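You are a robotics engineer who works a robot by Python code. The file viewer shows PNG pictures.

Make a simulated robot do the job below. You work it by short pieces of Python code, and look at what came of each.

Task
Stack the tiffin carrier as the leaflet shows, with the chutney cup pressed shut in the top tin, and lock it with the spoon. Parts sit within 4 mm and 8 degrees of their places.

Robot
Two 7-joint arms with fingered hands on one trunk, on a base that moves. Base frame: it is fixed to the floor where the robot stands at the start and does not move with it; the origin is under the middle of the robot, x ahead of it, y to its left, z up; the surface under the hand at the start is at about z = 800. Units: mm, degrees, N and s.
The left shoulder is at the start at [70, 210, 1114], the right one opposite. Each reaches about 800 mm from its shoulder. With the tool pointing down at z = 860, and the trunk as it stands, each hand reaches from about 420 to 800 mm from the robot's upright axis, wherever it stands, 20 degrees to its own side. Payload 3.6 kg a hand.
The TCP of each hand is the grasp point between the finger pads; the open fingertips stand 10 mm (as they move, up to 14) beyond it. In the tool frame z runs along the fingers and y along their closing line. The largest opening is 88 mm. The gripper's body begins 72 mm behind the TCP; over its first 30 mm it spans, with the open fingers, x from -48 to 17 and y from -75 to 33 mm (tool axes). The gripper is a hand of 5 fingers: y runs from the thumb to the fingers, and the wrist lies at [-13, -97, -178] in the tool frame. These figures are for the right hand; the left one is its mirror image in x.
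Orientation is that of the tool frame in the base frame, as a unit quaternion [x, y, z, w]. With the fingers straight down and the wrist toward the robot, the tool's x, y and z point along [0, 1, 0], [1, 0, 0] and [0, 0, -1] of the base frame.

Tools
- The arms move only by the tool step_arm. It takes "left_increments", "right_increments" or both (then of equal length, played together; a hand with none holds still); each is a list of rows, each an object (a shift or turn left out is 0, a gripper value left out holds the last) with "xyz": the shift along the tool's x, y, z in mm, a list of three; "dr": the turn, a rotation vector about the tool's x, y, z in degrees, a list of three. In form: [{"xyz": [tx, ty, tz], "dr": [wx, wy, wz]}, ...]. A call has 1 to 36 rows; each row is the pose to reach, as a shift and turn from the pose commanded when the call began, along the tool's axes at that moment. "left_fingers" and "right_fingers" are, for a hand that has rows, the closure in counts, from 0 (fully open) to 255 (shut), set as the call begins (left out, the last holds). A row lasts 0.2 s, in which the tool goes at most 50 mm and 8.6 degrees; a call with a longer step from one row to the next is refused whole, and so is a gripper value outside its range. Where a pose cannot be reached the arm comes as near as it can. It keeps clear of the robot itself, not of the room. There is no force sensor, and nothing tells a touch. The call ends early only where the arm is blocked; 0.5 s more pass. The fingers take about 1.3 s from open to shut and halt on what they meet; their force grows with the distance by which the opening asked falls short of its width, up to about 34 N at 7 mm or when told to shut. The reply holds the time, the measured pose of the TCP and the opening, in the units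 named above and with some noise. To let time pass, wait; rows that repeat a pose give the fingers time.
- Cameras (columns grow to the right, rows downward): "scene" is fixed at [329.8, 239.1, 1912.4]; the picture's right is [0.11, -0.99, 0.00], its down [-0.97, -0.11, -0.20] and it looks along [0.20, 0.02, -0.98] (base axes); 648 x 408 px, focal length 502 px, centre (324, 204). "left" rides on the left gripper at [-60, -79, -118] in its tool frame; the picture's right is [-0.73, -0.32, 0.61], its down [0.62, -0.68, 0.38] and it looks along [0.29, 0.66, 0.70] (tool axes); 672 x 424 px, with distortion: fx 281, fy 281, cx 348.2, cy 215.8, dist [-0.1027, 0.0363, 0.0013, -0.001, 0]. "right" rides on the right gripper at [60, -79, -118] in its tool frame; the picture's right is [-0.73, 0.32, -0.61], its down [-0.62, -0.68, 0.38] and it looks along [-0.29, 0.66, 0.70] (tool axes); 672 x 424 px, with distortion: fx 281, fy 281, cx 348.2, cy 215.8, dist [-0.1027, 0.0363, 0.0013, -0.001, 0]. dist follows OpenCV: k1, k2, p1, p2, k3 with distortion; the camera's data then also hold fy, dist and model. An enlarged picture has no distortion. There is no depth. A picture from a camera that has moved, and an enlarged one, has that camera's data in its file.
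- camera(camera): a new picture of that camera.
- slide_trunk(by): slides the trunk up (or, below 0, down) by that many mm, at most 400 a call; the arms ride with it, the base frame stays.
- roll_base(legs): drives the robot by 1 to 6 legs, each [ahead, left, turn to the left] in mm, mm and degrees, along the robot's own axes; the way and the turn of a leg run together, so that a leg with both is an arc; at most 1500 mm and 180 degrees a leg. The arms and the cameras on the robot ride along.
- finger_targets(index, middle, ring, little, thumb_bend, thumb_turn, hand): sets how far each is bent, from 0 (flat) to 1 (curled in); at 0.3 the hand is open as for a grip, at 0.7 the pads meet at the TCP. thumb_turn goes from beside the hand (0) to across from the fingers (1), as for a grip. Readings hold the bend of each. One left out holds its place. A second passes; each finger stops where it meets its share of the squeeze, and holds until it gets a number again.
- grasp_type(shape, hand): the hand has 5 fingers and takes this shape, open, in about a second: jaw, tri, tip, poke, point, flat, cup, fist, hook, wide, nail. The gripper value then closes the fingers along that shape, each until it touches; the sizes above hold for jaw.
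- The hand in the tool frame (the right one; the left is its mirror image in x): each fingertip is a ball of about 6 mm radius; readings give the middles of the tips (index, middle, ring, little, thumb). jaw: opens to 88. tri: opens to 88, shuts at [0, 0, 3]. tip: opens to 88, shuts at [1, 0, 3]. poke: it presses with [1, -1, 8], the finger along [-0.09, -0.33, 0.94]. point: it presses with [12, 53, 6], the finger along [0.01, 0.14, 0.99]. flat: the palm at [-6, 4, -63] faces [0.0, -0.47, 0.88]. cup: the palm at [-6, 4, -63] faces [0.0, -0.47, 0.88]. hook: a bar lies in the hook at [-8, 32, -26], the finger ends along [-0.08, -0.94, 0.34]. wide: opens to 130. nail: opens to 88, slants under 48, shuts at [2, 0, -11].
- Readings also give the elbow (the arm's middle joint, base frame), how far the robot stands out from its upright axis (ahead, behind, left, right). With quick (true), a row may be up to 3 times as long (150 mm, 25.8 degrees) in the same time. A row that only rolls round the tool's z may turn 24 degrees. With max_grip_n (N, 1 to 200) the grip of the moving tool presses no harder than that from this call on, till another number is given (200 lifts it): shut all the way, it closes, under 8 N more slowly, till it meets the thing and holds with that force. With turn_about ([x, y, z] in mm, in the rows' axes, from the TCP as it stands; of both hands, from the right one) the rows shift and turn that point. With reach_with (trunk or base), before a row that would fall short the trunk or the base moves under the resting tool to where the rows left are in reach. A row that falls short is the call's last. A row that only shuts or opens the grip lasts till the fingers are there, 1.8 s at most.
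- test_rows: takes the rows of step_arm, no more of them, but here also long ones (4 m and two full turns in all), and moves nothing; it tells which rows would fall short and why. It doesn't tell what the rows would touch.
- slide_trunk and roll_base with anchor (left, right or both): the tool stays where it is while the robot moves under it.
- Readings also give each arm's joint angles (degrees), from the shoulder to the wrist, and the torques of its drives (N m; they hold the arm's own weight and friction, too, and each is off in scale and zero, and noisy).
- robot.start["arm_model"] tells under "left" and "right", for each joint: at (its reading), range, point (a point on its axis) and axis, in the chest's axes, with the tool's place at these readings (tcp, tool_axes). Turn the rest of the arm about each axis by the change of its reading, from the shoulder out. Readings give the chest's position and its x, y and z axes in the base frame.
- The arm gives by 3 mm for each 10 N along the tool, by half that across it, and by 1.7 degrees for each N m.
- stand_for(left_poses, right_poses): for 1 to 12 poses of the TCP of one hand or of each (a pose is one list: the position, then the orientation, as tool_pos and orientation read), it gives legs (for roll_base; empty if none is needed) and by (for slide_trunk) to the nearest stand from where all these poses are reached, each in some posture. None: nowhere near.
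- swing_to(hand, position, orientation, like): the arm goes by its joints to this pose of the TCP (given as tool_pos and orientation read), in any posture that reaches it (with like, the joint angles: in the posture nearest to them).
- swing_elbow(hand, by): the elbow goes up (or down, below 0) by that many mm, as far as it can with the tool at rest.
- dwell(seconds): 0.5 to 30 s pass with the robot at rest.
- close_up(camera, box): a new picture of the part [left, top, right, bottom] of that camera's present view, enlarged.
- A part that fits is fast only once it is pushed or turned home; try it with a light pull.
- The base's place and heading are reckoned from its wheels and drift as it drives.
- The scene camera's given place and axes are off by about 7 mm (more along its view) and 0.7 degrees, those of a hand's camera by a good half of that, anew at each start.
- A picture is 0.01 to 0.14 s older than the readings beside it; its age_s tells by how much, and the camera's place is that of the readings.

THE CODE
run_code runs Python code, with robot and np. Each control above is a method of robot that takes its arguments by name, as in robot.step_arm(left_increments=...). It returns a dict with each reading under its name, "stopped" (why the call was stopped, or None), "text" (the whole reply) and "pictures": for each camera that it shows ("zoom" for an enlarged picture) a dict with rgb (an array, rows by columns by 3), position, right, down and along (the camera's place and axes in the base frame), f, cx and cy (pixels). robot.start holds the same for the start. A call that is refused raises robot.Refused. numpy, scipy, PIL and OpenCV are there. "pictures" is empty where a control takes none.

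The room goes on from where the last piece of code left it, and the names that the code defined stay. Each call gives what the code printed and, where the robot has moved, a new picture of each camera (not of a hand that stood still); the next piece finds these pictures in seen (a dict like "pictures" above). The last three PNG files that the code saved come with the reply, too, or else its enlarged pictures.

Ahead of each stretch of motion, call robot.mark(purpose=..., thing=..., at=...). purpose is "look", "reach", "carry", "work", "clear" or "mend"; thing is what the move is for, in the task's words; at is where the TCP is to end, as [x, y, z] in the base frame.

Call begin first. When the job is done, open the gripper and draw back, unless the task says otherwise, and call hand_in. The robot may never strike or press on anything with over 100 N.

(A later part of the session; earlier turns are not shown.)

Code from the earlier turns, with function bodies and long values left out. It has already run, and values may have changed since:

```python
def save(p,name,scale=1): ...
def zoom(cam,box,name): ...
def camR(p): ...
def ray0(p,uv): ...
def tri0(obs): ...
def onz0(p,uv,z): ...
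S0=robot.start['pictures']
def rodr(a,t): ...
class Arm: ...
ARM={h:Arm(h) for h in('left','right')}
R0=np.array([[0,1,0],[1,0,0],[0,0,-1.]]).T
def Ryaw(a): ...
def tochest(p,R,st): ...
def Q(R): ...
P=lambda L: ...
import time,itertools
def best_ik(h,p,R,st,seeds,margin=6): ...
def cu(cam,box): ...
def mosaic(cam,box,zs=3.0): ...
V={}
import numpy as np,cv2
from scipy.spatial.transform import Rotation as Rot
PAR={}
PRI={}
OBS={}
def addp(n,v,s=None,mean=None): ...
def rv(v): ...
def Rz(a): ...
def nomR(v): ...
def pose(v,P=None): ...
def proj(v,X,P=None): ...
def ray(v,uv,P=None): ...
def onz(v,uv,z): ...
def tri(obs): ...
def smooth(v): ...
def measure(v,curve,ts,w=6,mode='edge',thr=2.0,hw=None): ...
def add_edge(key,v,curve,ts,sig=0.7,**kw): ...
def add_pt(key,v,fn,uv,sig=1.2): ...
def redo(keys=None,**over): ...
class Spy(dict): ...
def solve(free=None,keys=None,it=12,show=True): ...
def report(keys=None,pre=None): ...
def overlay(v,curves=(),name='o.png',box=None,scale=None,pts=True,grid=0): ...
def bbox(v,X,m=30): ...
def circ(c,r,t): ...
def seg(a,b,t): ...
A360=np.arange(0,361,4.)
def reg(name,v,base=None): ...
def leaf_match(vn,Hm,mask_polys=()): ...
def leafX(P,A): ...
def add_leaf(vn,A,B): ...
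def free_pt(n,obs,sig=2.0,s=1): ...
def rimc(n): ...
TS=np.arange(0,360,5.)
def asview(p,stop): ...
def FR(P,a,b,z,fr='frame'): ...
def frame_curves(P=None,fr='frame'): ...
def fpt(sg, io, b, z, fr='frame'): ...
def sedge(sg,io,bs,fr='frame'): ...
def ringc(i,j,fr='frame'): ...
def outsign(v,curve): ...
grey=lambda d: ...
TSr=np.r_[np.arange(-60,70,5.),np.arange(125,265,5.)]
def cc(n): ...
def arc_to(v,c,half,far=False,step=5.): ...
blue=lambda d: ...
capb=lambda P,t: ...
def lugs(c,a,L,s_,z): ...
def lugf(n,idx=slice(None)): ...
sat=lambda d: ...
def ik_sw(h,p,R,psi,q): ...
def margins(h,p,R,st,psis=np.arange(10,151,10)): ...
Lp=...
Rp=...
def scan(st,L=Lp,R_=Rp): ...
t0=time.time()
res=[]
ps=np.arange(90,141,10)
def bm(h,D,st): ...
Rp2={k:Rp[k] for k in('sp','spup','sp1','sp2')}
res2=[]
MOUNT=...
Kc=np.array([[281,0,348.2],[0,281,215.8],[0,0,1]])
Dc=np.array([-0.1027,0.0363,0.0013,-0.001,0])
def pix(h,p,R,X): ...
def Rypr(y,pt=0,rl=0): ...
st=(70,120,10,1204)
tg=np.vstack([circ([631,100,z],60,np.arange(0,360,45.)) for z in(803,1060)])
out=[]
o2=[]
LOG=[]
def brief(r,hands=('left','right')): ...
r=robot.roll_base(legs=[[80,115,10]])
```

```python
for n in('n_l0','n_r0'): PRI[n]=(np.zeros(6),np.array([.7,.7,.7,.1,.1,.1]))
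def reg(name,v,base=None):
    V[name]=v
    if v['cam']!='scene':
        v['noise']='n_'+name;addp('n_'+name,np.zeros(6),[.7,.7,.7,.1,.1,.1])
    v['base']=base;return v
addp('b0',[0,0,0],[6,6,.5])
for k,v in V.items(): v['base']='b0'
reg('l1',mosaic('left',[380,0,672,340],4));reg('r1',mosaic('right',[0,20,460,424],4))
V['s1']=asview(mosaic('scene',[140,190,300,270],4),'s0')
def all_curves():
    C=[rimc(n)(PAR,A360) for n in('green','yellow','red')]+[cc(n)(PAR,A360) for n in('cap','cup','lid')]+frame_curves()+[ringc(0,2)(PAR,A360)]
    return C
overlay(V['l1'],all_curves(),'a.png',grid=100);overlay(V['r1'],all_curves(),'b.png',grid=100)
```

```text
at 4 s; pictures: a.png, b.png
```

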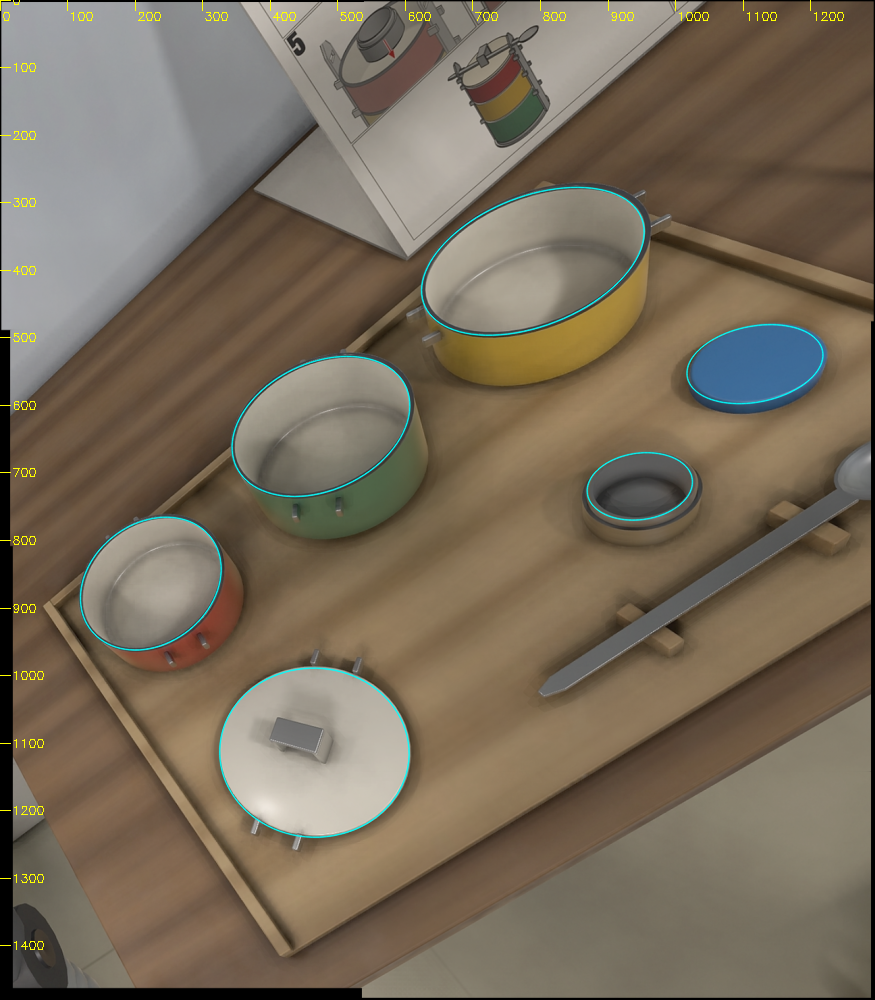

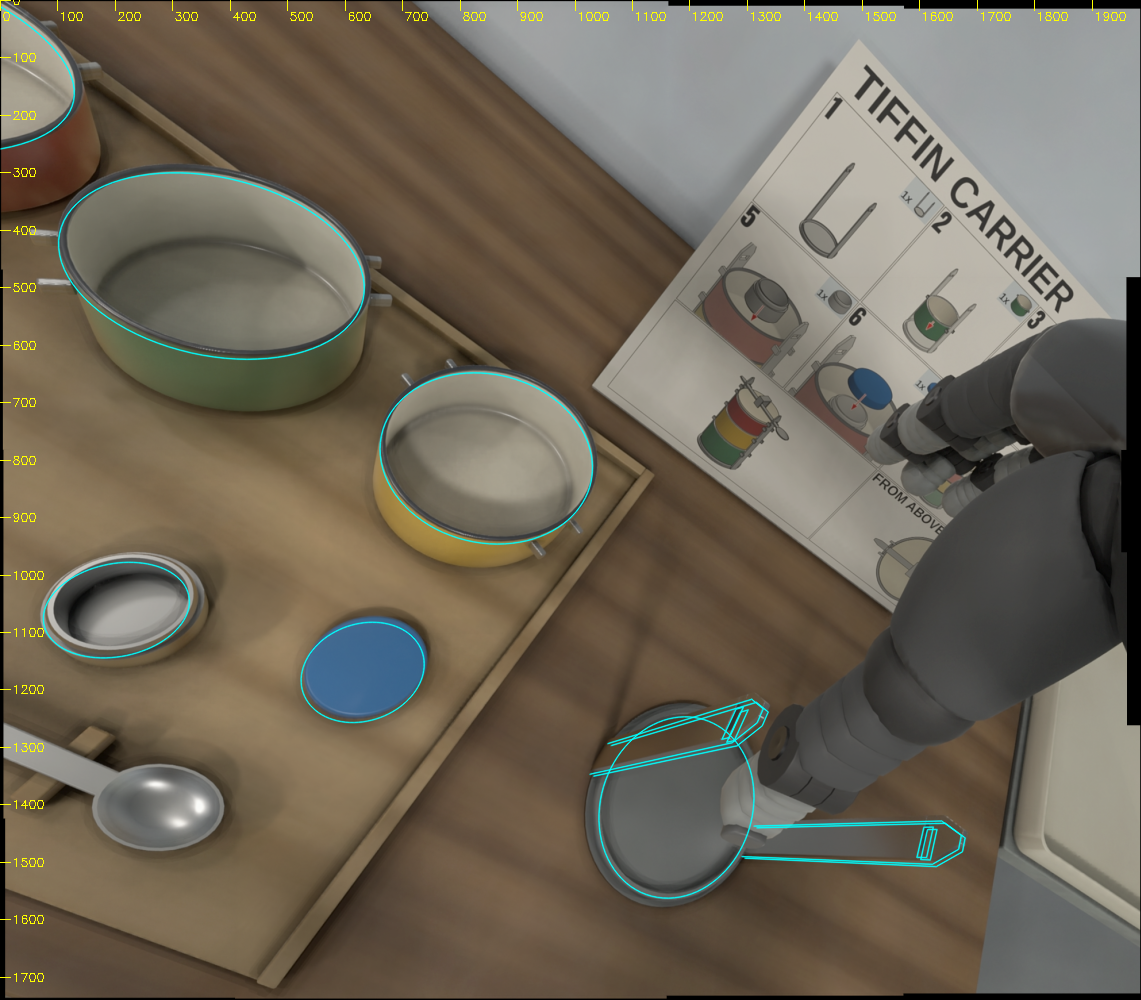

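```python
def auto_leaf(vn):
    A0=np.array([[830,14],[1615,14],[1545,360],[860,412],[1200,200.]]);X=leafX(PAR,A0);t,R=pose(V[vn])
    if ((X-t)@R)[:,2].min()<5: 
        A0=np.array([[830,200],[1100,200],[1100,400],[860,412.]]);X=leafX(PAR,A0)
    Hm,_=cv2.findHomography(A0,proj(V[vn],X))
    A,B=leaf_match(vn,Hm)
    if len(A)<8: print('leaf',vn,'few',len(A));return
    H2,inl=cv2.findHomography(A,B,cv2.RANSAC,1.5);inl=inl.ravel()>0;add_leaf(vn,A[inl],B[inl]);print('leaf',vn,inl.sum())
def add_static(vn,objs,w,pre=''):
    v=V[vn]
    for n in objs:
        if n in('green','yellow','red'): add_edge('rim_%s_%s'%(n,vn),v,rimc(n),TS,mode='dark',hw=1.3,w=w,thr=2.5)
        elif n=='cap':
            add_edge('cap_'+vn,v,cc('cap'),arc_to(v,PAR['cap'],80,True),mode=blue,w=w);add_edge('capb_'+vn,v,capb,arc_to(v,PAR['cap'],65),mode=blue,w=w)
        elif n=='lid': add_edge('lid_'+vn,v,cc('lid'),arc_to(v,PAR['lid'],90,True),mode='-',w=w)
        elif n=='ring': add_edge('ringi_'+vn,v,ringc(0,2),TSr,mode='+',w=min(w,4),thr=1.0)
for w in(14,6,3.5):
    add_static('l1',['green','yellow','red','cap','lid'],w);add_static('r1',['green','yellow','red','cap'],w)
    if w<10: auto_leaf('l1');auto_leaf('r1')
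    solve(show=False)
add_static('r1',['ring'],3);OBS.pop('lid_l0');add_static('s1',['lid'],3)
for k in list(OBS):
    if k.startswith(('tFL','tFR','tBR','sptip','tinb')):OBS.pop(k)
redo(w=3);solve();report([k for k in OBS if not k.startswith('fr_')])
```

```text
leaf l1 29
leaf r1 76
leaf l1 33
leaf r1 78
dscene [-2.54 -1.5  -2.75  0.81 -0.04  0.09] +- [2.16 2.33 4.4  0.06 0.06 0.22]
dleft [-2.13 -0.44 -2.16 -0.15 -0.32 -0.07] +- [2.16 2.23 2.13 0.15 0.11 0.16]
dright [-1.    1.97  2.69 -0.23 -0.18  0.21] +- [2.15 2.18 2.28 0.15 0.11 0.16]
n_l0 [-0.43 -0.12  0.35 -0.05  0.07 -0.03] +- [0.62 0.62 0.57 0.07 0.07 0.08]
n_r0 [ 0.42  0.1   0.13 -0.04 -0.04 -0.03] +- [0.62 0.62 0.57 0.07 0.07 0.08]
leaf [919.97  11.06 -29.93] +- [4.91 0.23 0.07]
green [659.54 474.75 869.19] +- [2.62 2.37 3.18]
yellow [687.81 329.73 861.51] +- [2.71 2.41 3.21]
red [631.16 619.82 853.24] +- [2.66 2.64 3.26]
rrim [53.67] +- [0.32]
frame [633.21  99.29  11.  ] +- [2.77 2.9  0.24]
fd [ 57.1    2.54   9.78 999.55   3.02 984.4  979.5  972.77   6.93] +- [0.35 0.1  0.15 2.63 0.14 2.7  2.71 2.74 0.16]
ring [ 51.76  54.   806.42  58.84 800.43] +- [   0.31 1000.      3.47    0.36    3.5 ]
cap [577.22 285.08 815.33  25.29] +- [2.39 2.31 3.43 0.16]
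cup [535.01 368.1  832.26  20.86] +- [2.25 2.17 3.36 0.13]
lid [485.6  583.08 814.61  54.72] +- [2.3  2.39 3.45 0.34]
capb [804.91  25.16] +- [3.48 0.16]
cups [826.49  23.92 805.    24.  ] +- [   3.39    0.16 1000.   1000.  ]
a_green [-29.03] +- [0.33]
lug [63.32 12.7   8.44] +- [0.4  0.15 0.28]
a_yellow [-98.49] +- [0.28]
a_red [1.41] +- [0.32]
a_lid [-44.] +- [0.31]
lidlug [62.9  12.58 -3.19] +- [0.44 0.26 0.78]
b0 [ 0.14  1.21 -0.1 ] +- [1.16 1.52 0.09]
n_l1 [ 0.37  0.22 -0.19  0.08 -0.07  0.05] +- [0.62 0.62 0.57 0.07 0.07 0.08]
n_r1 [-0.38 -0.24 -0.3   0.05  0.06  0.02] +- [0.62 0.62 0.56 0.07 0.07 0.08]
leaf_l0 n150 0.13; leaf_r0 n184 0.07; rim_green_s0 n64 0.27; rim_green_l0 n64 0.16; rim_yellow_s0 n66 0.29; rim_yellow_l0 n72 0.14; rim_yellow_r0 n30 0.25; rim_red_s0 n60 0.33; rim_red_l0 n24 0.17; ringi_s0 n49 0.10; plate_s0 n25 0.18; ringi_l0 n44 0.10; plate_l0 n25 0.02; ringi_r0c n54 0.13; plate_r0c n25 0.03; cap_s0cup n35 0.24; capb_s0cup n30 0.41; cup_s0cup n72 0.12; cups_s0cup n35 0.09; cap_l0cup n35 0.07; capb_l0cup n31 0.14; cup_l0cup n35 0.33; cups_l0cup n35 0.40; lid_s0 n42 0.12; lug_green n8 0.64; lug_yellow n8 0.76; lug_red n8 0.58; lug_y_r0 n4 0.86; lug_y_l0 n6 0.40; lug_lid n8 0.84; rim_green_l1 n72 0.16; rim_yellow_l1 n72 0.18; rim_red_l1 n68 0.20; cap_l1 n33 0.15; capb_l1 n27 0.13; lid_l1 n37 0.08; rim_green_r1 n52 0.24; rim_yellow_r1 n67 0.14; rim_red_r1 n19 0.46; cap_r1 n33 0.18; capb_r1 n27 0.28; leaf_l1 n66 0.09; leaf_r1 n156 0.08; ringi_r1 n39 0.17; lid_s1 n37 0.09
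at 4 s; pictures: none, as the robot has not moved
```

```python
from scipy.spatial.transform import Slerp
from scipy.interpolate import CubicSpline
CMD={}
def meas(r,h): return np.array(r[h+'_tool_pos'],float),Rot.from_quat(r[h+'_orientation']).as_matrix()
robot.mark(purpose='reach',thing='green tin',at=[666,471,915])
r_prev=r
r=robot.grasp_type(shape='wide',hand='left');brief(r)
for h in('left','right'):
    a,b=meas(r_prev,h),meas(r,h);CMD[h]=((a[0]+b[0])/2,Rot.from_matrix(np.array([a[1],b[1]])).mean().as_matrix())
def path(h,wps,v=200,w=35,n=None,ease=True):
    """poses through waypoints [(p,R),...] from the commanded pose; rounded corners; v mm/s, w deg/s peak"""
    P=[CMD[h][0]]+[np.array(p,float) for p,_ in wps];Rs=[CMD[h][1]]+[R for _,R in wps]
    T=[max(np.linalg.norm(P[i+1]-P[i])/v,np.degrees(Rot.from_matrix(Rs[i].T@Rs[i+1]).magnitude())/w,1e-3) for i in range(len(wps))]
    tt=np.r_[0,np.cumsum(T)];sl=Slerp(tt,Rot.from_matrix(np.array(Rs)))
    N=n or max(1,int(np.ceil(tt[-1]/0.2+(1.5 if ease and tt[-1]>0.3 else 0))))
    sp=np.ones(N)
    if ease and N>=3:
        sp[0]=.55;sp[-1]=.4
        if N>=6: sp[-2]=.75;sp[1]=.9
    s=np.minimum(np.cumsum(sp)/sp.sum()*tt[-1],tt[-1]);P=np.array(P)
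    def pos(t): return np.array([np.interp(t,tt,P[:,k]) for k in range(3)])
    out=[]
    for t in s:
        d=min(0.22,t,tt[-1]-t);p=np.mean([pos(t+e) for e in np.linspace(-d,d,7)],0)
        out.append((p,sl(t).as_matrix()))
    return out
def rows(h,poses):
    p0,Rr=CMD[h]
    return [dict(xyz=[round(float(x),2) for x in Rr.T@(p-p0)],dr=[round(float(x),3) for x in np.degrees(Rot.from_matrix(Rr.T@R).as_rotvec())]) for p,R in poses]
def test(**pl):
    t=robot.test_rows(**{h+'_increments':rows(h,p) for h,p in pl.items()});print(t['text']);return t
def go(left=None,right=None,**kw):
    global r
    pl={h:p for h,p in(('left',left),('right',right)) if p is not None}
    n=max(len(p) for p in pl.values());pl={h:p+[p[-1]]*(n-len(p)) for h,p in pl.items()}
    r=robot.step_arm(**{h+'_increments':rows(h,p) for h,p in pl.items()},**kw)
    brief(r,list(pl))
    for h,p in pl.items():
        CMD[h]=p[-1];m=meas(r,h);print('   err',h,m[0]-p[-1][0],np.degrees(Rot.from_matrix(m[1]@p[-1][1].T).as_rotvec()))
    head=r['text'].split('time:')[0].strip()
    if head:print('TEXT',head)
    return r
def tx(yaw): return np.array([-np.sin(np.radians(yaw)),np.cos(np.radians(yaw)),0])
def ty(yaw): return np.array([np.cos(np.radians(yaw)),np.sin(np.radians(yaw)),0])
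yg=PAR['a_green'][0]+90;pg=np.r_[PAR['green'][:2],0]-8*tx(yg)
PL=path('left',[(pg+[-20,5,985],Ryaw(yg-5)),(pg+[0,0,915],Ryaw(yg))])
PR=path('right',[([640,0,1110],Rypr(35,12,9)),([680,-110,1030],Rypr(50,20,15))],n=len(PL))
print(len(PL));test(left=PL,right=PR)
```

```text
t 4.8 stopped None
left [370.3, 612.6, 1200.9] ypr [ 9.66  0.09 -0.07] gap 128.6 q [40.2, 121.6, -23.7, 117.4, 112.4, -60.0, 13.7] 
   tq [2.23, 8.0, 4.26, -2.61, -0.06, 0.56, 0.08] tips [[-4.7, 69.4, -11.0], [8.8, 70.0, -10.5], [22.0, 70.2, -13.8], [37.9, 62.8, -30.5], [1.0, -70.4, -12.3]] bend [0.14, 0.16, 0.14, 0.02, 0.0, 1.0]
right [599.1, 198.8, 1123.1] ypr [ 9.82  0.18 -0.15] gap 87.6 q [110.7, 23.5, -96.4, 102.2, 72.4, -80.9, 81.0] 
   tq [10.99, 0.88, 5.31, -1.88, -0.69, 0.0, 0.22] tips [[4.5, 49.4, 1.6], [-8.6, 50.6, 2.8], [-22.8, 50.3, 0.2], [-36.5, 48.3, -15.9], [0.7, -49.8, 0.9]] bend [0.3, 0.3, 0.3, 0.3, 0.3, 0.97]
robot [68.0, 121.8, 9.6] chest [72.0, 124.6, 1202.7]
13
left hand would fall short: row 10, 11, 12, 13 (row 10: joint 1, 2 at its end (1 is at the shoulder); short by 4.0 mm and 0.0 degrees; another posture of the arm reaches the last pose; with reach_with the robot looks for a place from which the rows are in reach)
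left fingertips at the last pose, as now bent (base frame): [[704.0, 528.0, 928.0], [692.0, 536.0, 927.0], [680.0, 543.0, 930.0], [664.0, 545.0, 947.0], [631.0, 409.0, 929.0]]
right fingertips at the last pose, as now bent (base frame): [[705.0, -71.0, 1046.0], [717.0, -78.0, 1042.0], [728.0, -87.0, 1041.0], [737.0, -102.0, 1052.0], [649.0, -146.0, 1012.0]]
at 5 s; pictures: scene, left
```

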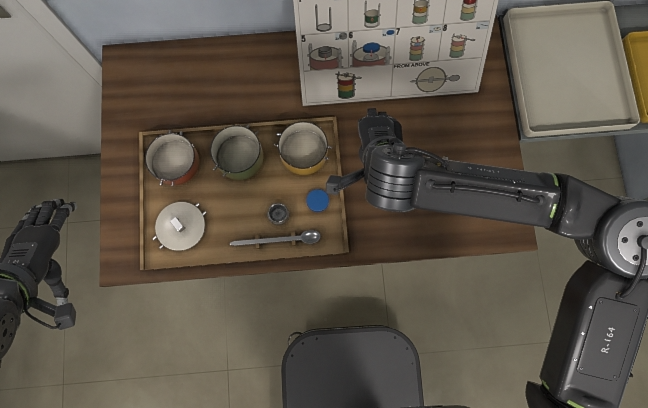

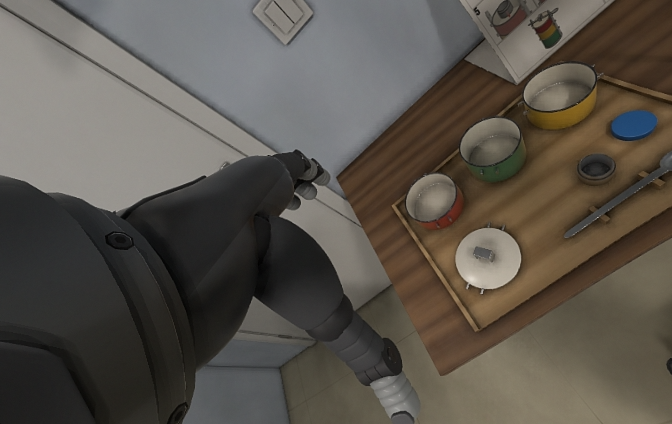

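```python
for h in('left','right'): CMD[h]=meas(r,h)
def stand(r):
    c=r['chest position'];ax=r['chest axes'][0];return (c[0],c[1],np.degrees(np.arctan2(ax[1],ax[0])),c[2])
st=stand(r);print(st)
tgt=pg+[0,0,960]
m=margins('left',tgt,Ryaw(yg),st)
for ps,(a,q) in zip(range(10,151,10),m):print(ps,round(a),None if q is None else q.round())
def jpath(h,q0,q1,st):
    for s in np.linspace(0,1,11):
        t,R,Ps,As=ARM[h].fk(np.array(q0)*(1-s)+np.array(q1)*s,True);f=lambda x:Rz(st[2])@x+[st[0],st[1],st[3]]
        print(round(s,1),f(t).round(),'z-axis',(Rz(st[2])@R[:,2]).round(2),'elbow',f(Ps[3]).round())
q1=m[11][1]
if q1[5]>0:q1=(q1*[1,1,1,1,1,-1,1]+[0,0,0,0,180,0,180]+180)%360-180
print(q1);jpath('left',r['left_joint angles'],q1,st)
```

```text
(72.0, 124.6, np.float64(9.72419012082161), 1202.7)
10 -18 [  47.    3.  -11.   74.  159.   99. -129.]
20 -20 [  49.    9.  -19.   74.  -12. -101.   57.]
30 -21 [  51.   14.  -28.   74.  177.  102. -117.]
40 -21 [  54.   19.  -37.   74. -174.  102. -111.]
50 -20 [  58.   23.  -46.   74.   15. -101.   76.]
60 -18 [  63.   27.  -56.   74. -156.   99.  -98.]
70 -15 [ 69.  30. -67.  74.  32. -96.  87.]
80 -11 [ 76.  32. -79.  74.  41. -92.  92.]
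90 -7 [ 83.  32. -91.  74.  49. -88.  96.]
100 -2 [  90.   31. -102.   74. -124.   83.  -80.]
110 4 [  96.   30. -114.   74.   63.  -77.  103.]
120 9 [ 102.   27. -124.   74.   71.  -72.  106.]
130 12 [ 107.   23. -135.   74.   78.  -66.  108.]
140 3 [ 111.   19. -144.   74.   85.  -60.  109.]
150 -6 [ 114.   14. -153.   74.   93.  -53.  109.]
[ 102.07   26.79 -124.5    74.36   70.55  -71.7   105.93]
0.0 [ 369.  611. 1205.] z-axis [ 0.  0. -1.] elbow [ -18.  592. 1336.]
0.1 [ 387.  627. 1161.] z-axis [ 0.02 -0.21 -0.98] elbow [  -1.  618. 1290.]
0.2 [ 413.  626. 1113.] z-axis [ 0.02 -0.38 -0.93] elbow [  28.  637. 1249.]
0.3 [ 445.  610. 1064.] z-axis [-0.   -0.51 -0.86] elbow [  66.  647. 1215.]
0.4 [ 480.  583. 1020.] z-axis [-0.04 -0.58 -0.81] elbow [ 111.  650. 1190.]
0.5 [513. 548. 983.] z-axis [-0.09 -0.61 -0.79] elbow [ 161.  643. 1176.]
0.6 [543. 514. 953.] z-axis [-0.14 -0.58 -0.8 ] elbow [ 211.  629. 1172.]
0.7 [571. 487. 933.] z-axis [-0.17 -0.51 -0.84] elbow [ 258.  607. 1179.]
0.8 [599. 470. 924.] z-axis [-0.16 -0.39 -0.91] elbow [ 301.  579. 1196.]
0.9 [630. 466. 931.] z-axis [-0.11 -0.21 -0.97] elbow [ 336.  544. 1219.]
1.0 [666. 471. 960.] z-axis [ 0. -0. -1.] elbow [ 362.  505. 1247.]
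at 5 s; pictures: none, as the robot has not moved
```

```python
PR=path('right',[([640,0,1110],Rypr(35,12,9)),([680,-110,1030],Rypr(50,20,15))],v=220)
robot.mark(purpose='clear',thing='right hand out of the way of the frame',at=[680,-110,1030])
go(right=PR)
tgt=pg+[0,0,985]
robot.mark(purpose='reach',thing='green tin',at=[float(x) for x in tgt])
r=robot.swing_to(hand='left',position=[float(x) for x in tgt],orientation=[float(x) for x in Q(Ryaw(yg))],like=[108,25,-131,77,77,-68,104]);brief(r)
CMD['left']=(tgt,Ryaw(yg));print(tgt,yg)
```

```text
t 8.1 stopped None
right [678.9, -110.3, 1029.6] ypr [ 49.94 -20.16  14.96] gap 87.6 q [80.6, 71.9, -85.8, 81.5, 140.4, -49.1, -51.0] 
   tq [8.34, 3.13, 5.93, -0.4, 0.33, 0.22, 0.26] tips [[4.5, 49.4, 1.6], [-8.6, 50.6, 2.8], [-22.8, 50.3, 0.2], [-36.5, 48.3, -15.9], [0.7, -49.8, 0.9]] bend [0.3, 0.3, 0.3, 0.3, 0.3, 0.97]
robot [68.0, 121.8, 9.6] chest [71.0, 122.7, 1200.6]
   err right [-1.1 -0.3 -0.4] [ 0.1  -0.13 -0.08]
t 11.9 stopped None
left [667.4, 470.6, 985.5] ypr [61.15 -0.11  0.03] gap 129.6 q [109.1, 25.5, -130.9, 76.4, 76.7, -69.8, 105.9] 
   tq [16.92, 0.31, 3.37, -2.43, -0.45, -0.04, 0.03] tips [[-5.1, 70.2, -11.5], [8.8, 71.3, -11.8], [22.8, 71.2, -15.2], [37.9, 62.8, -30.5], [-0.5, -71.9, -12.5]] bend [0.13, 0.15, 0.12, 0.01, 0.0, 1.0]
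right [679.7, -110.4, 1029.9] ypr [ 49.67 -20.14  15.02] gap 87.6 q [81.5, 72.2, -87.0, 81.9, 140.9, -48.8, -51.4] 
   tq [8.32, 2.78, 5.59, -0.63, 0.39, 0.21, 0.23] tips [[4.5, 49.4, 1.6], [-8.6, 50.6, 2.8], [-22.8, 50.3, 0.2], [-36.5, 48.3, -15.9], [0.7, -49.8, 0.9]] bend [0.3, 0.3, 0.3, 0.3, 0.3, 0.97]
robot [68.0, 121.8, 9.6] chest [72.4, 122.0, 1202.4]
[666.54 470.87 985.  ] 60.96941047221585
at 12 s; pictures: scene, right, left
```

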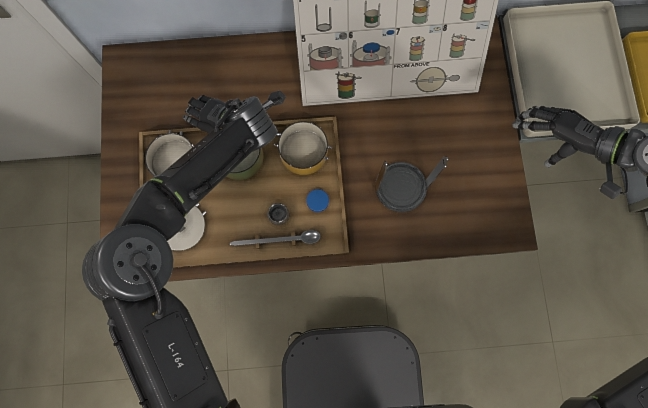

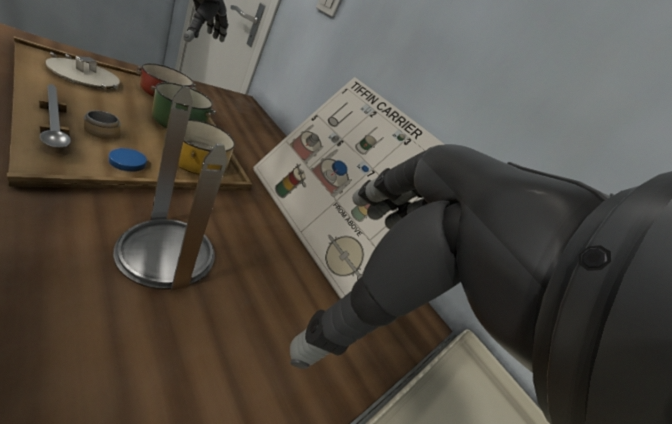

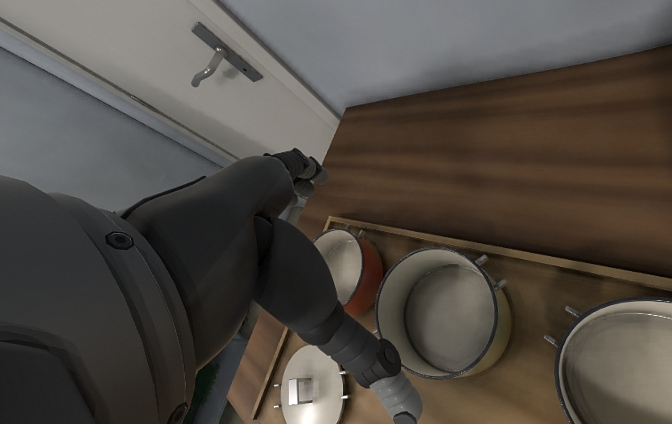

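```python
reg('l2',mosaic('left',[260,200,672,424],3));reg('r2',mosaic('right',[0,20,440,310],4))
for w in(14,6,3.5):
    add_static('l2',['green','yellow','red','lid'],w);add_static('r2',['green','yellow','red','cap'],w)
    if w<10: auto_leaf('r2')
    solve(show=False)
add_static('r2',['ring'],3);solve(show=False)
report([k for k in OBS if k.endswith(('l2','r2'))])
overlay(V['l2'],all_curves()[:6]+[x for n in('green','yellow') for x in lugf(n)(PAR)],'a.png',grid=100)
C=frame_curves();overlay(V['r2'],C,'b.png',bbox(V['r2'],C,110),grid=50)
```

```text
leaf r2 81
leaf r2 87
rim_green_l2 n66 0.70; rim_yellow_l2 n25 0.28; rim_red_l2 n38 0.31; lid_l2 n28 0.26; rim_green_r2 n67 0.40; rim_yellow_r2 n44 0.29; rim_red_r2 n70 0.24; cap_r2 n33 0.29; capb_r2 n27 0.27; leaf_r2 n174 0.08; ringi_r2 n46 0.13
at 12 s; pictures: a.png, b.png
```

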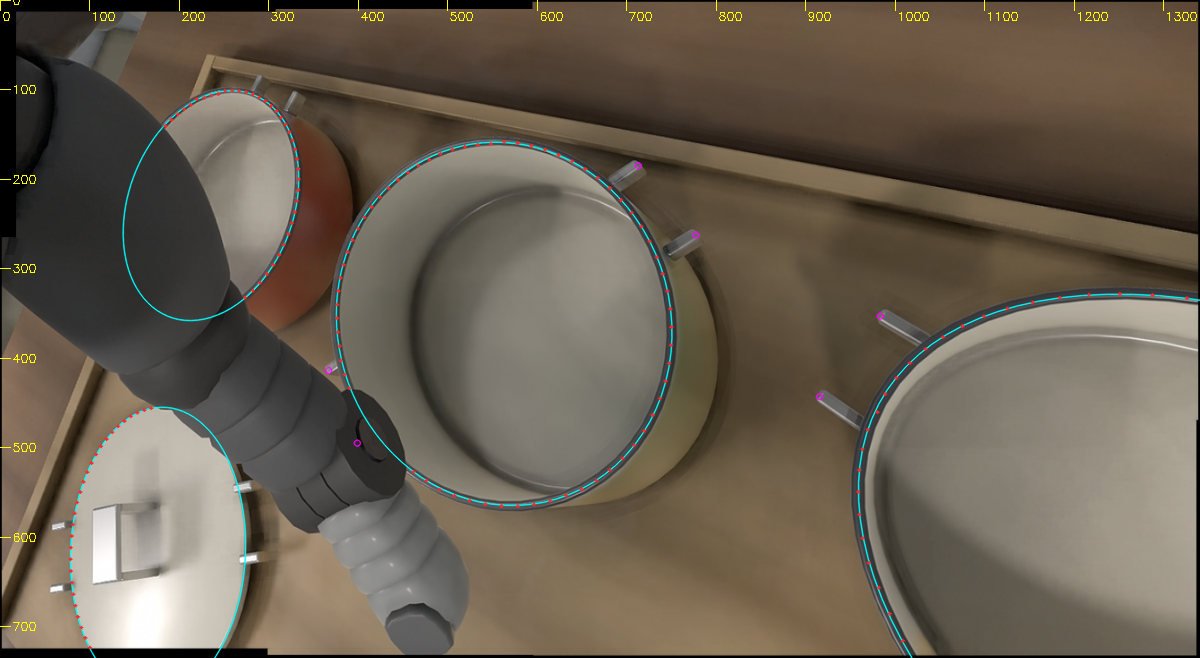

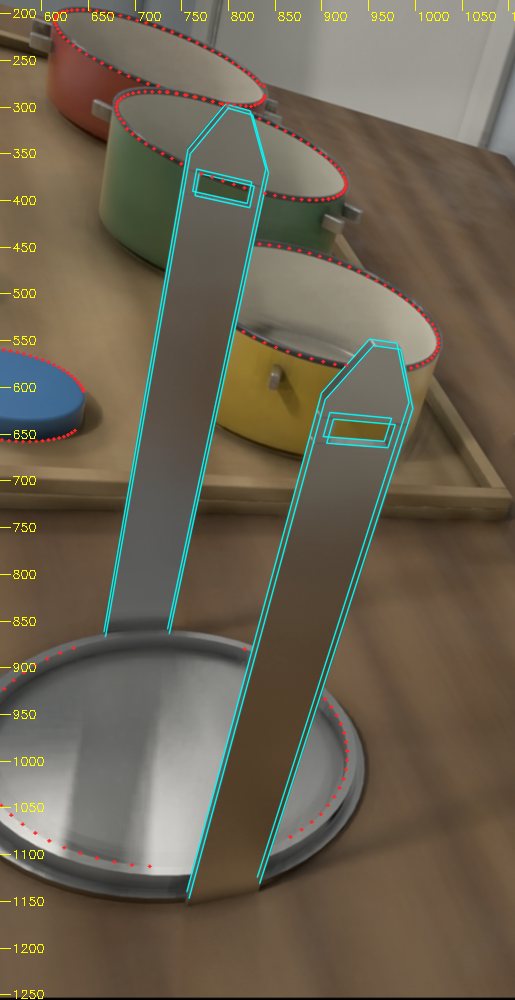

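```python
V['r2a']=asview(cu('right',[150,78,262,190]),'r2')
V['r2b']=asview(cu('right',[172,135,260,191]),'r2');V['r2c']=asview(cu('right',[145,80,233,136]),'r2')
overlay(V['r2b'],[],'a.png',grid=50,scale=1.5);overlay(V['r2c'],[],'b.png',grid=50,scale=1.5)
solve()
```

```text
dscene [-4.34 -0.07 -4.23  0.77 -0.01  0.25] +- [1.41 1.43 2.62 0.05 0.04 0.11]
dleft [-3.65  1.56 -3.85 -0.06 -0.21  0.05] +- [1.22 1.33 1.59 0.08 0.07 0.09]
dright [-2.06  2.97 -0.47 -0.32 -0.16  0.32] +- [1.79 1.13 1.33 0.08 0.08 0.08]
n_l0 [-0.4  -0.3   0.37 -0.02  0.06 -0.02] +- [0.61 0.6  0.44 0.06 0.06 0.08]
n_r0 [ 0.4   0.26  0.17 -0.06 -0.04 -0.04] +- [0.61 0.61 0.48 0.06 0.06 0.08]
leaf [915.16  10.9  -29.97] +- [1.22 0.1  0.06]
green [656.57 475.22 870.68] +- [0.94 0.85 1.71]
yellow [684.55 330.24 862.74] +- [0.99 0.88 1.7 ]
red [628.62 620.25 854.88] +- [0.96 0.9  1.71]
rrim [53.61] +- [0.09]
frame [629.24 100.04  10.8 ] +- [1.17 1.1  0.13]
fd [  57.06    2.55    9.76 1000.8     3.    985.65  980.75  974.04    6.92] +- [0.12 0.1  0.14 1.75 0.13 1.77 1.74 1.73 0.15]
ring [ 51.76  54.   807.67  58.83 801.74] +- [   0.09 1000.      1.68    0.12    1.68]
cap [573.81 286.   816.99  25.19] +- [1.03 0.97 1.68 0.06]
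cup [531.84 369.08 833.82  20.84] +- [1.01 0.96 1.72 0.06]
lid [483.07 584.03 816.61  54.64] +- [1.01 1.   1.73 0.12]
capb [806.71  25.25] +- [1.68 0.07]
cups [828.08  23.91 805.    24.  ] +- [   1.72    0.08 1000.   1000.  ]
a_green [-29.22] +- [0.26]
lug [63.27 12.69  8.35] +- [0.17 0.14 0.27]
a_yellow [-98.67] +- [0.2]
a_red [1.22] +- [0.25]
a_lid [-44.18] +- [0.24]
lidlug [62.86 12.56 -3.04] +- [0.26 0.25 0.77]
b0 [-0.74  1.28 -0.11] +- [0.89 1.04 0.08]
n_l1 [ 0.51  0.32 -0.35  0.1  -0.08  0.05] +- [0.6  0.6  0.49 0.06 0.06 0.06]
n_r1 [-0.48  0.11 -0.19  0.05  0.07  0.  ] +- [0.57 0.59 0.45 0.06 0.06 0.06]
n_l2 [-0.32 -0.15  0.21 -0.05 -0.03 -0.03] +- [0.65 0.66 0.49 0.07 0.08 0.07]
n_r2 [ 0.3  -0.29 -0.23  0.02  0.    0.02] +- [0.64 0.67 0.52 0.06 0.07 0.06]
at 12 s; pictures: a.png, b.png
```

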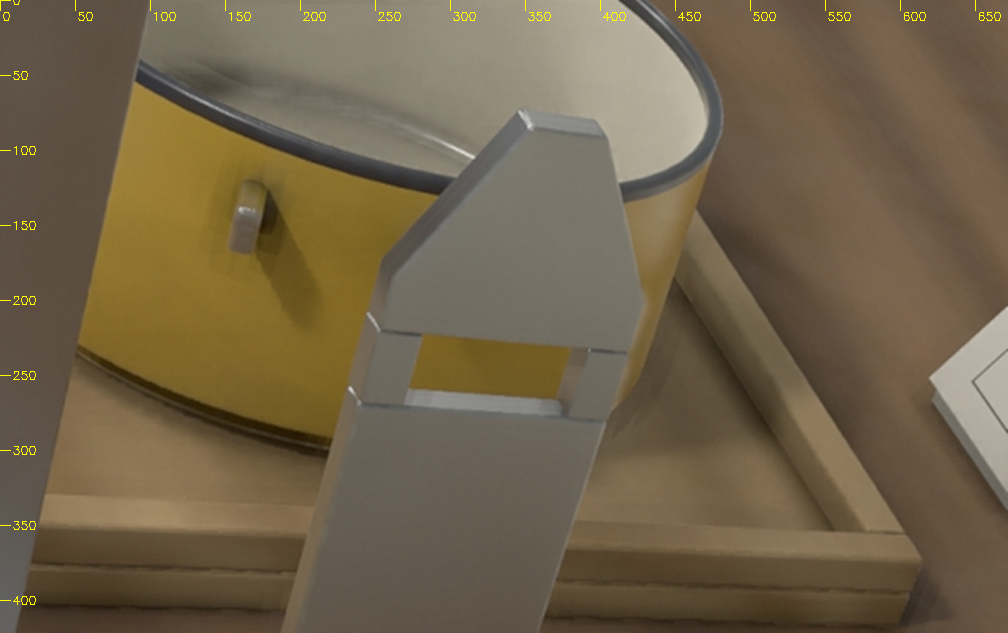

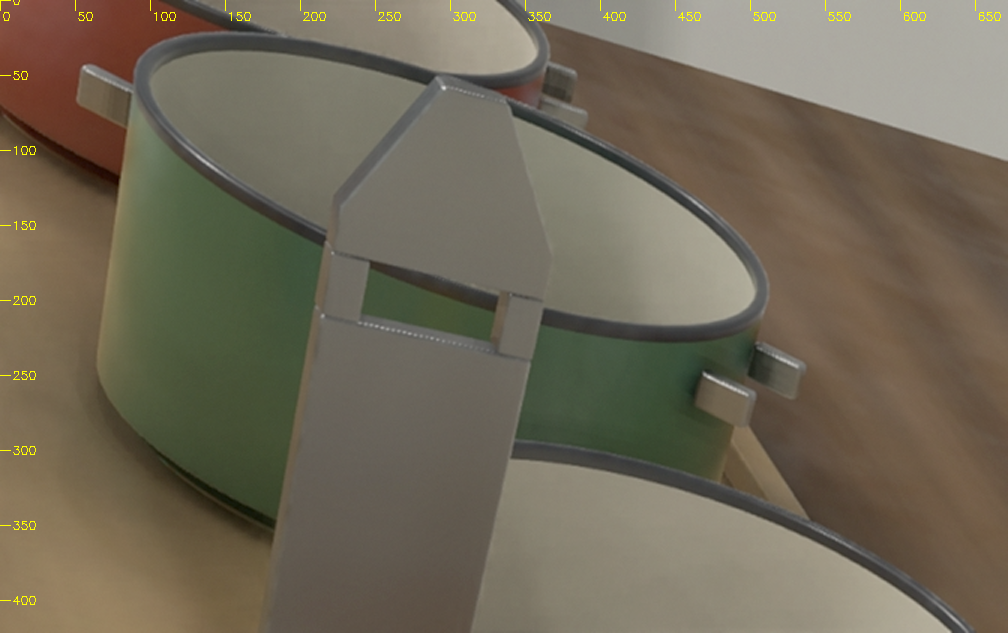

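```python
def strap_picks(vn,sg,io,pk,sc=1.5,fr='frame',sig=1.2):
    names={'stf':((8,-1),6),'stb':((8,1),6),'sbf':((8,-1),7),'sbb':((8,1),7),'etf':((2,-1),6),'etb':((2,1),6),'ebf':((2,-1),7),'ebb':((2,1),7),'tf':((4,-1),3),'tb':((4,1),3),'pf':((2,-1),5),'pb':((2,1),5)}
    fs=[fpt(sg,io,*names[k],fr=fr) for k in pk]
    add_pt('fr_%s_%d%d'%(vn,sg,io),V[vn],lambda P:np.vstack([f(P) for f in fs]),(np.array(list(pk.values()))+.5)/sc-.5,sig)
strap_picks('r2b',-1,1,dict(stf=(422,333),stb=(589,348),sbf=(404,405),sbb=(570,417),etf=(382,330),etb=(628,352),ebf=(362,404),ebb=(606,421),tf=(533,129),tb=(606,137),pb=(645,305),pf=(396,275)))
strap_picks('r2b',-1,0,dict(tf=(520,110),tb=(597,120),etf=(367,313),ebf=(350,386)))
strap_picks('r2c',1,0,dict(stf=(370,261),stb=(511,291),sbf=(359,322),sbb=(499,353),etf=(331,253),etb=(544,298),ebf=(322,315),ebb=(531,361),tf=(444,89),tb=(510,106),pb=(553,258),pf=(341,205)))
for k in['fr_r0a_4','fr_r0a_5','fr_r0a_6','fr_r0a_7']:OBS.pop(k)
add_pt('lug_g_l2',V['l2'],lugf('green',[0,1]),np.array([(639,163),(697,234)])/1200*V['l2']['rgb'].shape[1],1.5)
solve(show=['frame','fd','green','a_green','dleft','dright','ring','capb']);report(pre='fr_r2')
yg=PAR['a_green'][0]+90;print(yg)
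# hand outline from the left camera, cut with the plane of thumb and fingers
v=V['l2'];t,Rc=pose(v);pT,RT=CMD['left']
for nm,uv in dict(thumbtip=(420,632),thumbjoint=(365,440),th_in1=(468,590),th_in2=(403,450),th_in3=(330,385),th_in4=(235,285)).items():
    o,d=ray(v,np.array(uv)/1200*v['rgb'].shape[1]);o=RT.T@(o-pT);d=RT.T@d[0]
    print(nm,[(o+d*(x-o[0])/d[0]).round() for x in(-8,0)])
```

```text
dleft [-3.47  1.5  -4.03 -0.05 -0.23  0.03] +- [1.22 1.32 1.58 0.08 0.07 0.09]
dright [-1.79  2.99 -0.49 -0.29 -0.15  0.3 ] +- [1.78 1.13 1.33 0.08 0.07 0.08]
green [656.74 475.05 870.86] +- [0.93 0.84 1.69]
frame [629.62  99.85  10.92] +- [1.14 1.09 0.1 ]
fd [  57.14    2.51    9.81 1000.93    2.94  986.18  981.16  974.15    6.63] +- [0.12 0.08 0.04 1.73 0.06 1.72 1.72 1.72 0.06]
ring [ 51.76  54.   807.86  58.84 801.91] +- [   0.09 1000.      1.68    0.12    1.68]
capb [806.84  25.25] +- [1.68 0.07]
a_green [-29.19] +- [0.2]
fr_r2b_-11 n24 0.73; fr_r2b_-10 n8 0.67; fr_r2c_10 n24 0.53
60.811669567738676
thumbtip [array([ -8., -75., -32.]), array([  0., -74., -18.])]
thumbjoint [array([ -8., -55., -27.]), array([  0., -51., -12.])]
th_in1 [array([ -8., -73., -17.]), array([  0., -72.,  -0.])]
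th_in2 [array([ -8., -56., -18.]), array([  0., -52.,  -1.])]
th_in3 [array([ -8., -48., -31.]), array([  0., -43., -16.])]
th_in4 [array([ -8., -36., -45.]), array([  0., -28., -32.])]
at 12 s; pictures: none, as the robot has not moved
```

```python
V['r2h']=asview(cu('right',[160,0,260,63]),'r2')
V['l2h']=asview(cu('left',[230,120,370,230]),'l2')
V['l2t']=asview(cu('left',[240,260,460,424]),'l2')
def tips_world(r,h,pose_=None):
    p,R=pose_ or CMD[h];return np.array(r[h+'_fingertips'])@R.T+p
T=list(tips_world(r,'left'))
overlay(V['r2h'],T,'a.png',scale=1.5,grid=50);overlay(V['l2h'],T,'b.png',scale=1.5,grid=50);overlay(V['l2t'],T,'c.png',scale=1.5,grid=50)
def cutx(v,uv,xs,pose_):
    pT,RT=pose_;o,d=ray(v,uv);o=RT.T@(o-pT);d=RT.T@d[0];return [(o+d*(x-o[0])/d[0]).round(1) for x in xs]
print('jaw thumb joint',cutx(V['l0'],np.array([289,843])/.6,(-10,-8),meas(robot.start,'left')))
print('jaw index joints',cutx(V['l0'],np.array([170,505])/.6,(-12,-14),meas(robot.start,'left')),cutx(V['l0'],np.array([125,483])/.6,(-14,-16),meas(robot.start,'left')))
```

```text
jaw thumb joint [array([-10. , -46.7, -19.9]), array([ -8. , -45.2, -15.6])]
jaw index joints [array([-12. ,  46. ,  -6.8]), array([-14. ,  40.4, -11.9])] [array([-14. ,  35. , -30.7]), array([-16. ,  29.6, -34.9])]
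at 12 s; pictures: a.png, b.png, c.png
```

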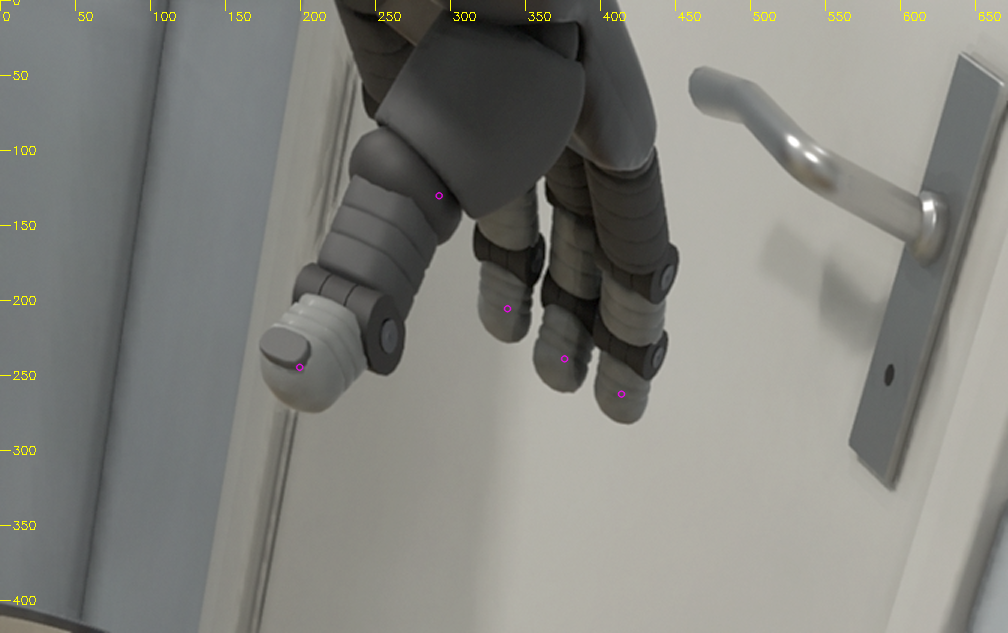

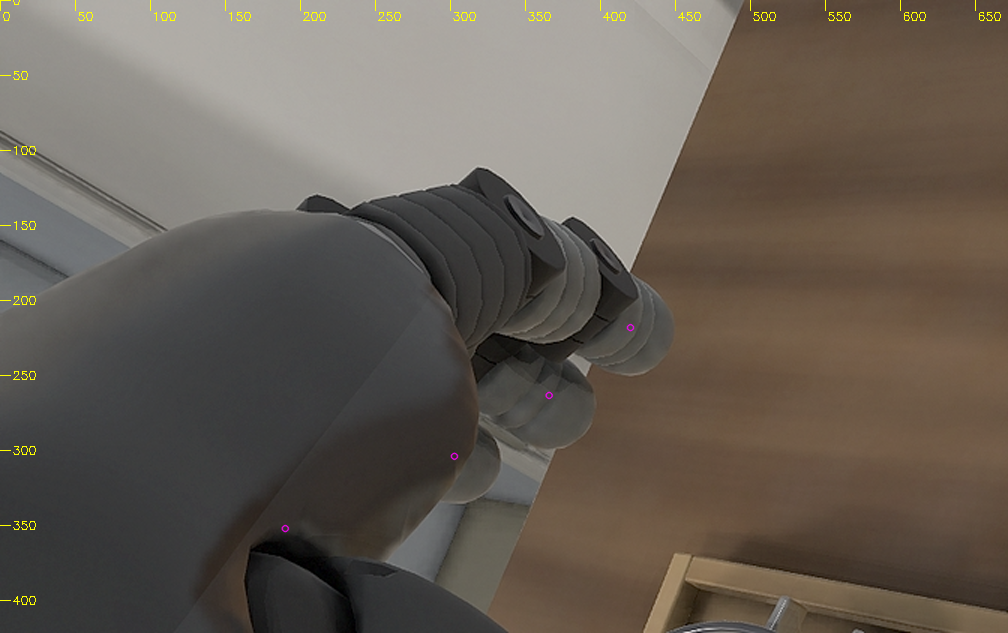

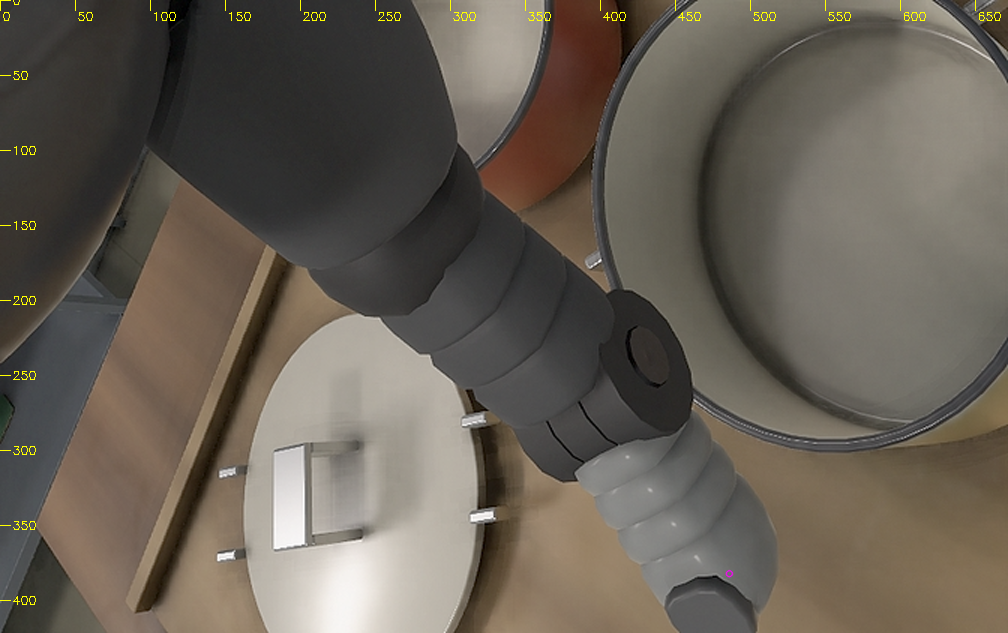

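```python
pT,RT=CMD['left']
for nm,a,b,vb in(('thumb IP',(389,335),(648,355),'l2t'),('thumb nail',(286,347),(712,618),'l2t'),('index DIP',(658,353),(604,257),'l2h'),('index PIP',(667,277),(526,218),'l2h'),('index ball',(621,397),(637,335),'l2h'),('middle ball',(560,365),(557,410),'l2h'),('thumb ball',(313,365),(718,555),'l2t')):
    X,e=tri([(V['r2h'],np.array(a)/1.5),(V[vb],np.array(b)/1.5)]);print(nm,RT.T@(X-pT),e)
v=V['r2h'];t,Rc=pose(v);d=((pT-t)@Rc)[2];print('mm per shown px',d/v['f']/1.5)
```

```text
thumb IP [ -6.48 -53.84 -21.98] [0.18, 0.18]
thumb nail [  1.28 -74.52 -15.16] [0.27, 0.27]
index DIP [-12.02  65.66 -24.35] [0.29, 0.29]
index PIP [-13.76  54.93 -41.31] [0.26, 0.26]
index ball [ -5.6   68.64 -11.08] [0.25, 0.25]
middle ball [  9.02  69.85 -10.3 ] [0.26, 0.26]
thumb ball [ -1.46 -70.24 -13.84] [0.56, 0.56]
mm per shown px 0.2146526220602062
at 12 s; pictures: none, as the robot has not moved
```

```python
robot.mark(purpose='reach',thing='green tin',at=[631,427,905])
r=robot.grasp_type(shape='tri',hand='left');brief(r,['left'])
st=stand(r)
def wall(n,yaw,pt=6): return np.r_[PAR[n][:2],0]-53.7*ty(yaw)
Lp2={'g':(wall('green',61)+[0,0,858],Rypr(61,6)),'gup':([600,350,1000],Rypr(45,6)),'y':(wall('yellow',-8)+[0,0,850],Rypr(-8,6)),'r':(wall('red',91)+[0,0,842],Rypr(91,6)),'rup':([610,520,950],Rypr(80,6)),'top':([577,90,1075],Rypr(11,6)),'low':([577,90,855],Rypr(11,6))}
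scan(st,Lp2,{})
```

```text
t 12.8 stopped None
left [667.4, 470.8, 985.5] ypr [61.15 -0.11  0.03] gap 88.0 q [109.1, 25.5, -130.9, 76.4, 76.7, -69.8, 105.8] 
   tq [16.61, -0.32, 3.46, -2.62, -0.39, -0.12, 0.05] tips [[-6.7, 50.3, 2.6], [8.2, 51.5, 2.6], [21.6, -6.3, -43.8], [31.4, -5.6, -45.6], [0.2, -50.9, 1.5]] bend [0.3, 0.29, 0.93, 0.91, 0.29, 0.98]
robot [68.0, 121.8, 9.6] chest [72.4, 122.0, 1202.4]
(72.4, 122.0, np.float64(9.729837466954315), 1202.4)
      g    .   .   .   .   .   .   .   .   .   .   1   6  11   2   . [  96   19 -136   81   61  -69  130]
    gup    .   .   .   .   .   .   .   .   .   .   .   0   8   6   0 [ 118   20 -132  105 -112   73  -57]
      y   11  12  15  18  21  24  28  32  36  40  29  18   8   0   . [  77   38 -106   92   34  -40   68]
      r    .   .   .   .   .   .   .   .   .   .   0   3   7   4   . [  87   22 -133   53   74  -73  124]
    rup    .   .   .   .   .   .   .   .   .   .   .   .   3   0   . [ 108   28 -137   83 -106   78  -53]
    top    .   .   .   .   .   .   .   .   .   .   .   3  11  15  11 [ 128   -7 -120   96   82  -62  108]
    low    .   .   .   .   .   .   .   .   0   4   8  12   8   3   . [  91  -10 -126   86   48  -68  120]
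at 13 s; pictures: scene, left
```

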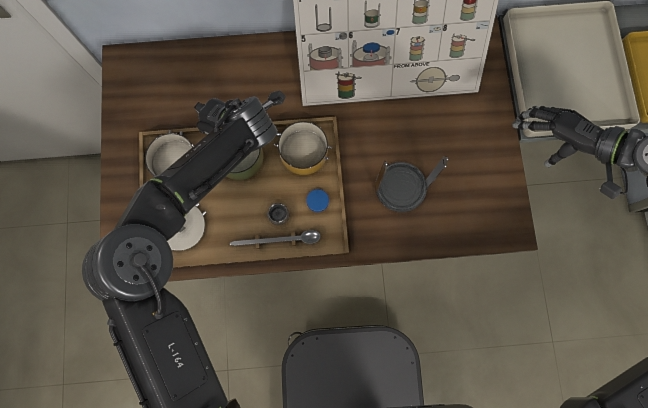

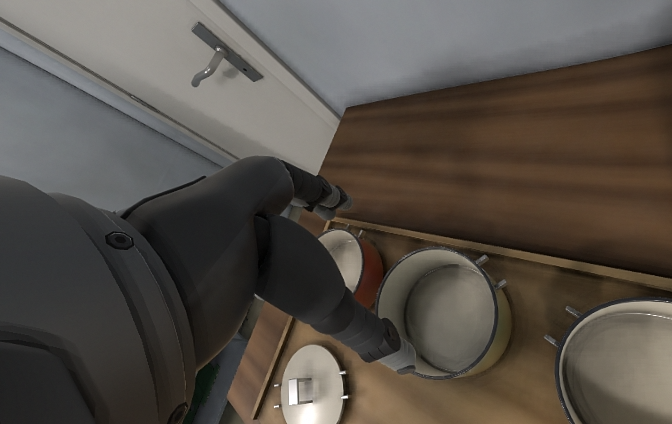

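```python
yf=PAR['frame'][2]
def grasp_pose(c,yaw,z,pt=6,side=-1): return (np.r_[c[:2],0]+side*53.7*ty(yaw)+[0,0,z]-0.7*tx(yaw),Rypr(yaw,pt))
for side in(-1,1):
    pt=6 if side<0 else -3
    G=lambda n,y,z:grasp_pose(PAR[n],y,z,pt,side)
    wp=[G('green',yg,900),G('green',yg,858),G('green',yg,960),(np.array([600+side*40,300,1060]),Rypr(25,pt)),G('frame',yf,1075),G('frame',yf,960),G('frame',yf,853),G('frame',yf,960),G('frame',yf,1040),G('yellow',-8.6,960),G('yellow',-8.6,850),G('red',91,960),G('red',91,842)]
    print(side);test(left=wp)
```

```text
-1
every row is in reach
left fingertips at the last pose, as now bent (base frame): [[636.0, 616.0, 845.0], [621.0, 618.0, 845.0], [610.0, 555.0, 885.0], [600.0, 554.0, 887.0], [631.0, 516.0, 836.0]]
1
every row is in reach
left fingertips at the last pose, as now bent (base frame): [[635.0, 724.0, 837.0], [620.0, 725.0, 837.0], [608.0, 670.0, 886.0], [598.0, 669.0, 888.0], [629.0, 623.0, 844.0]]
at 13 s; pictures: scene
```

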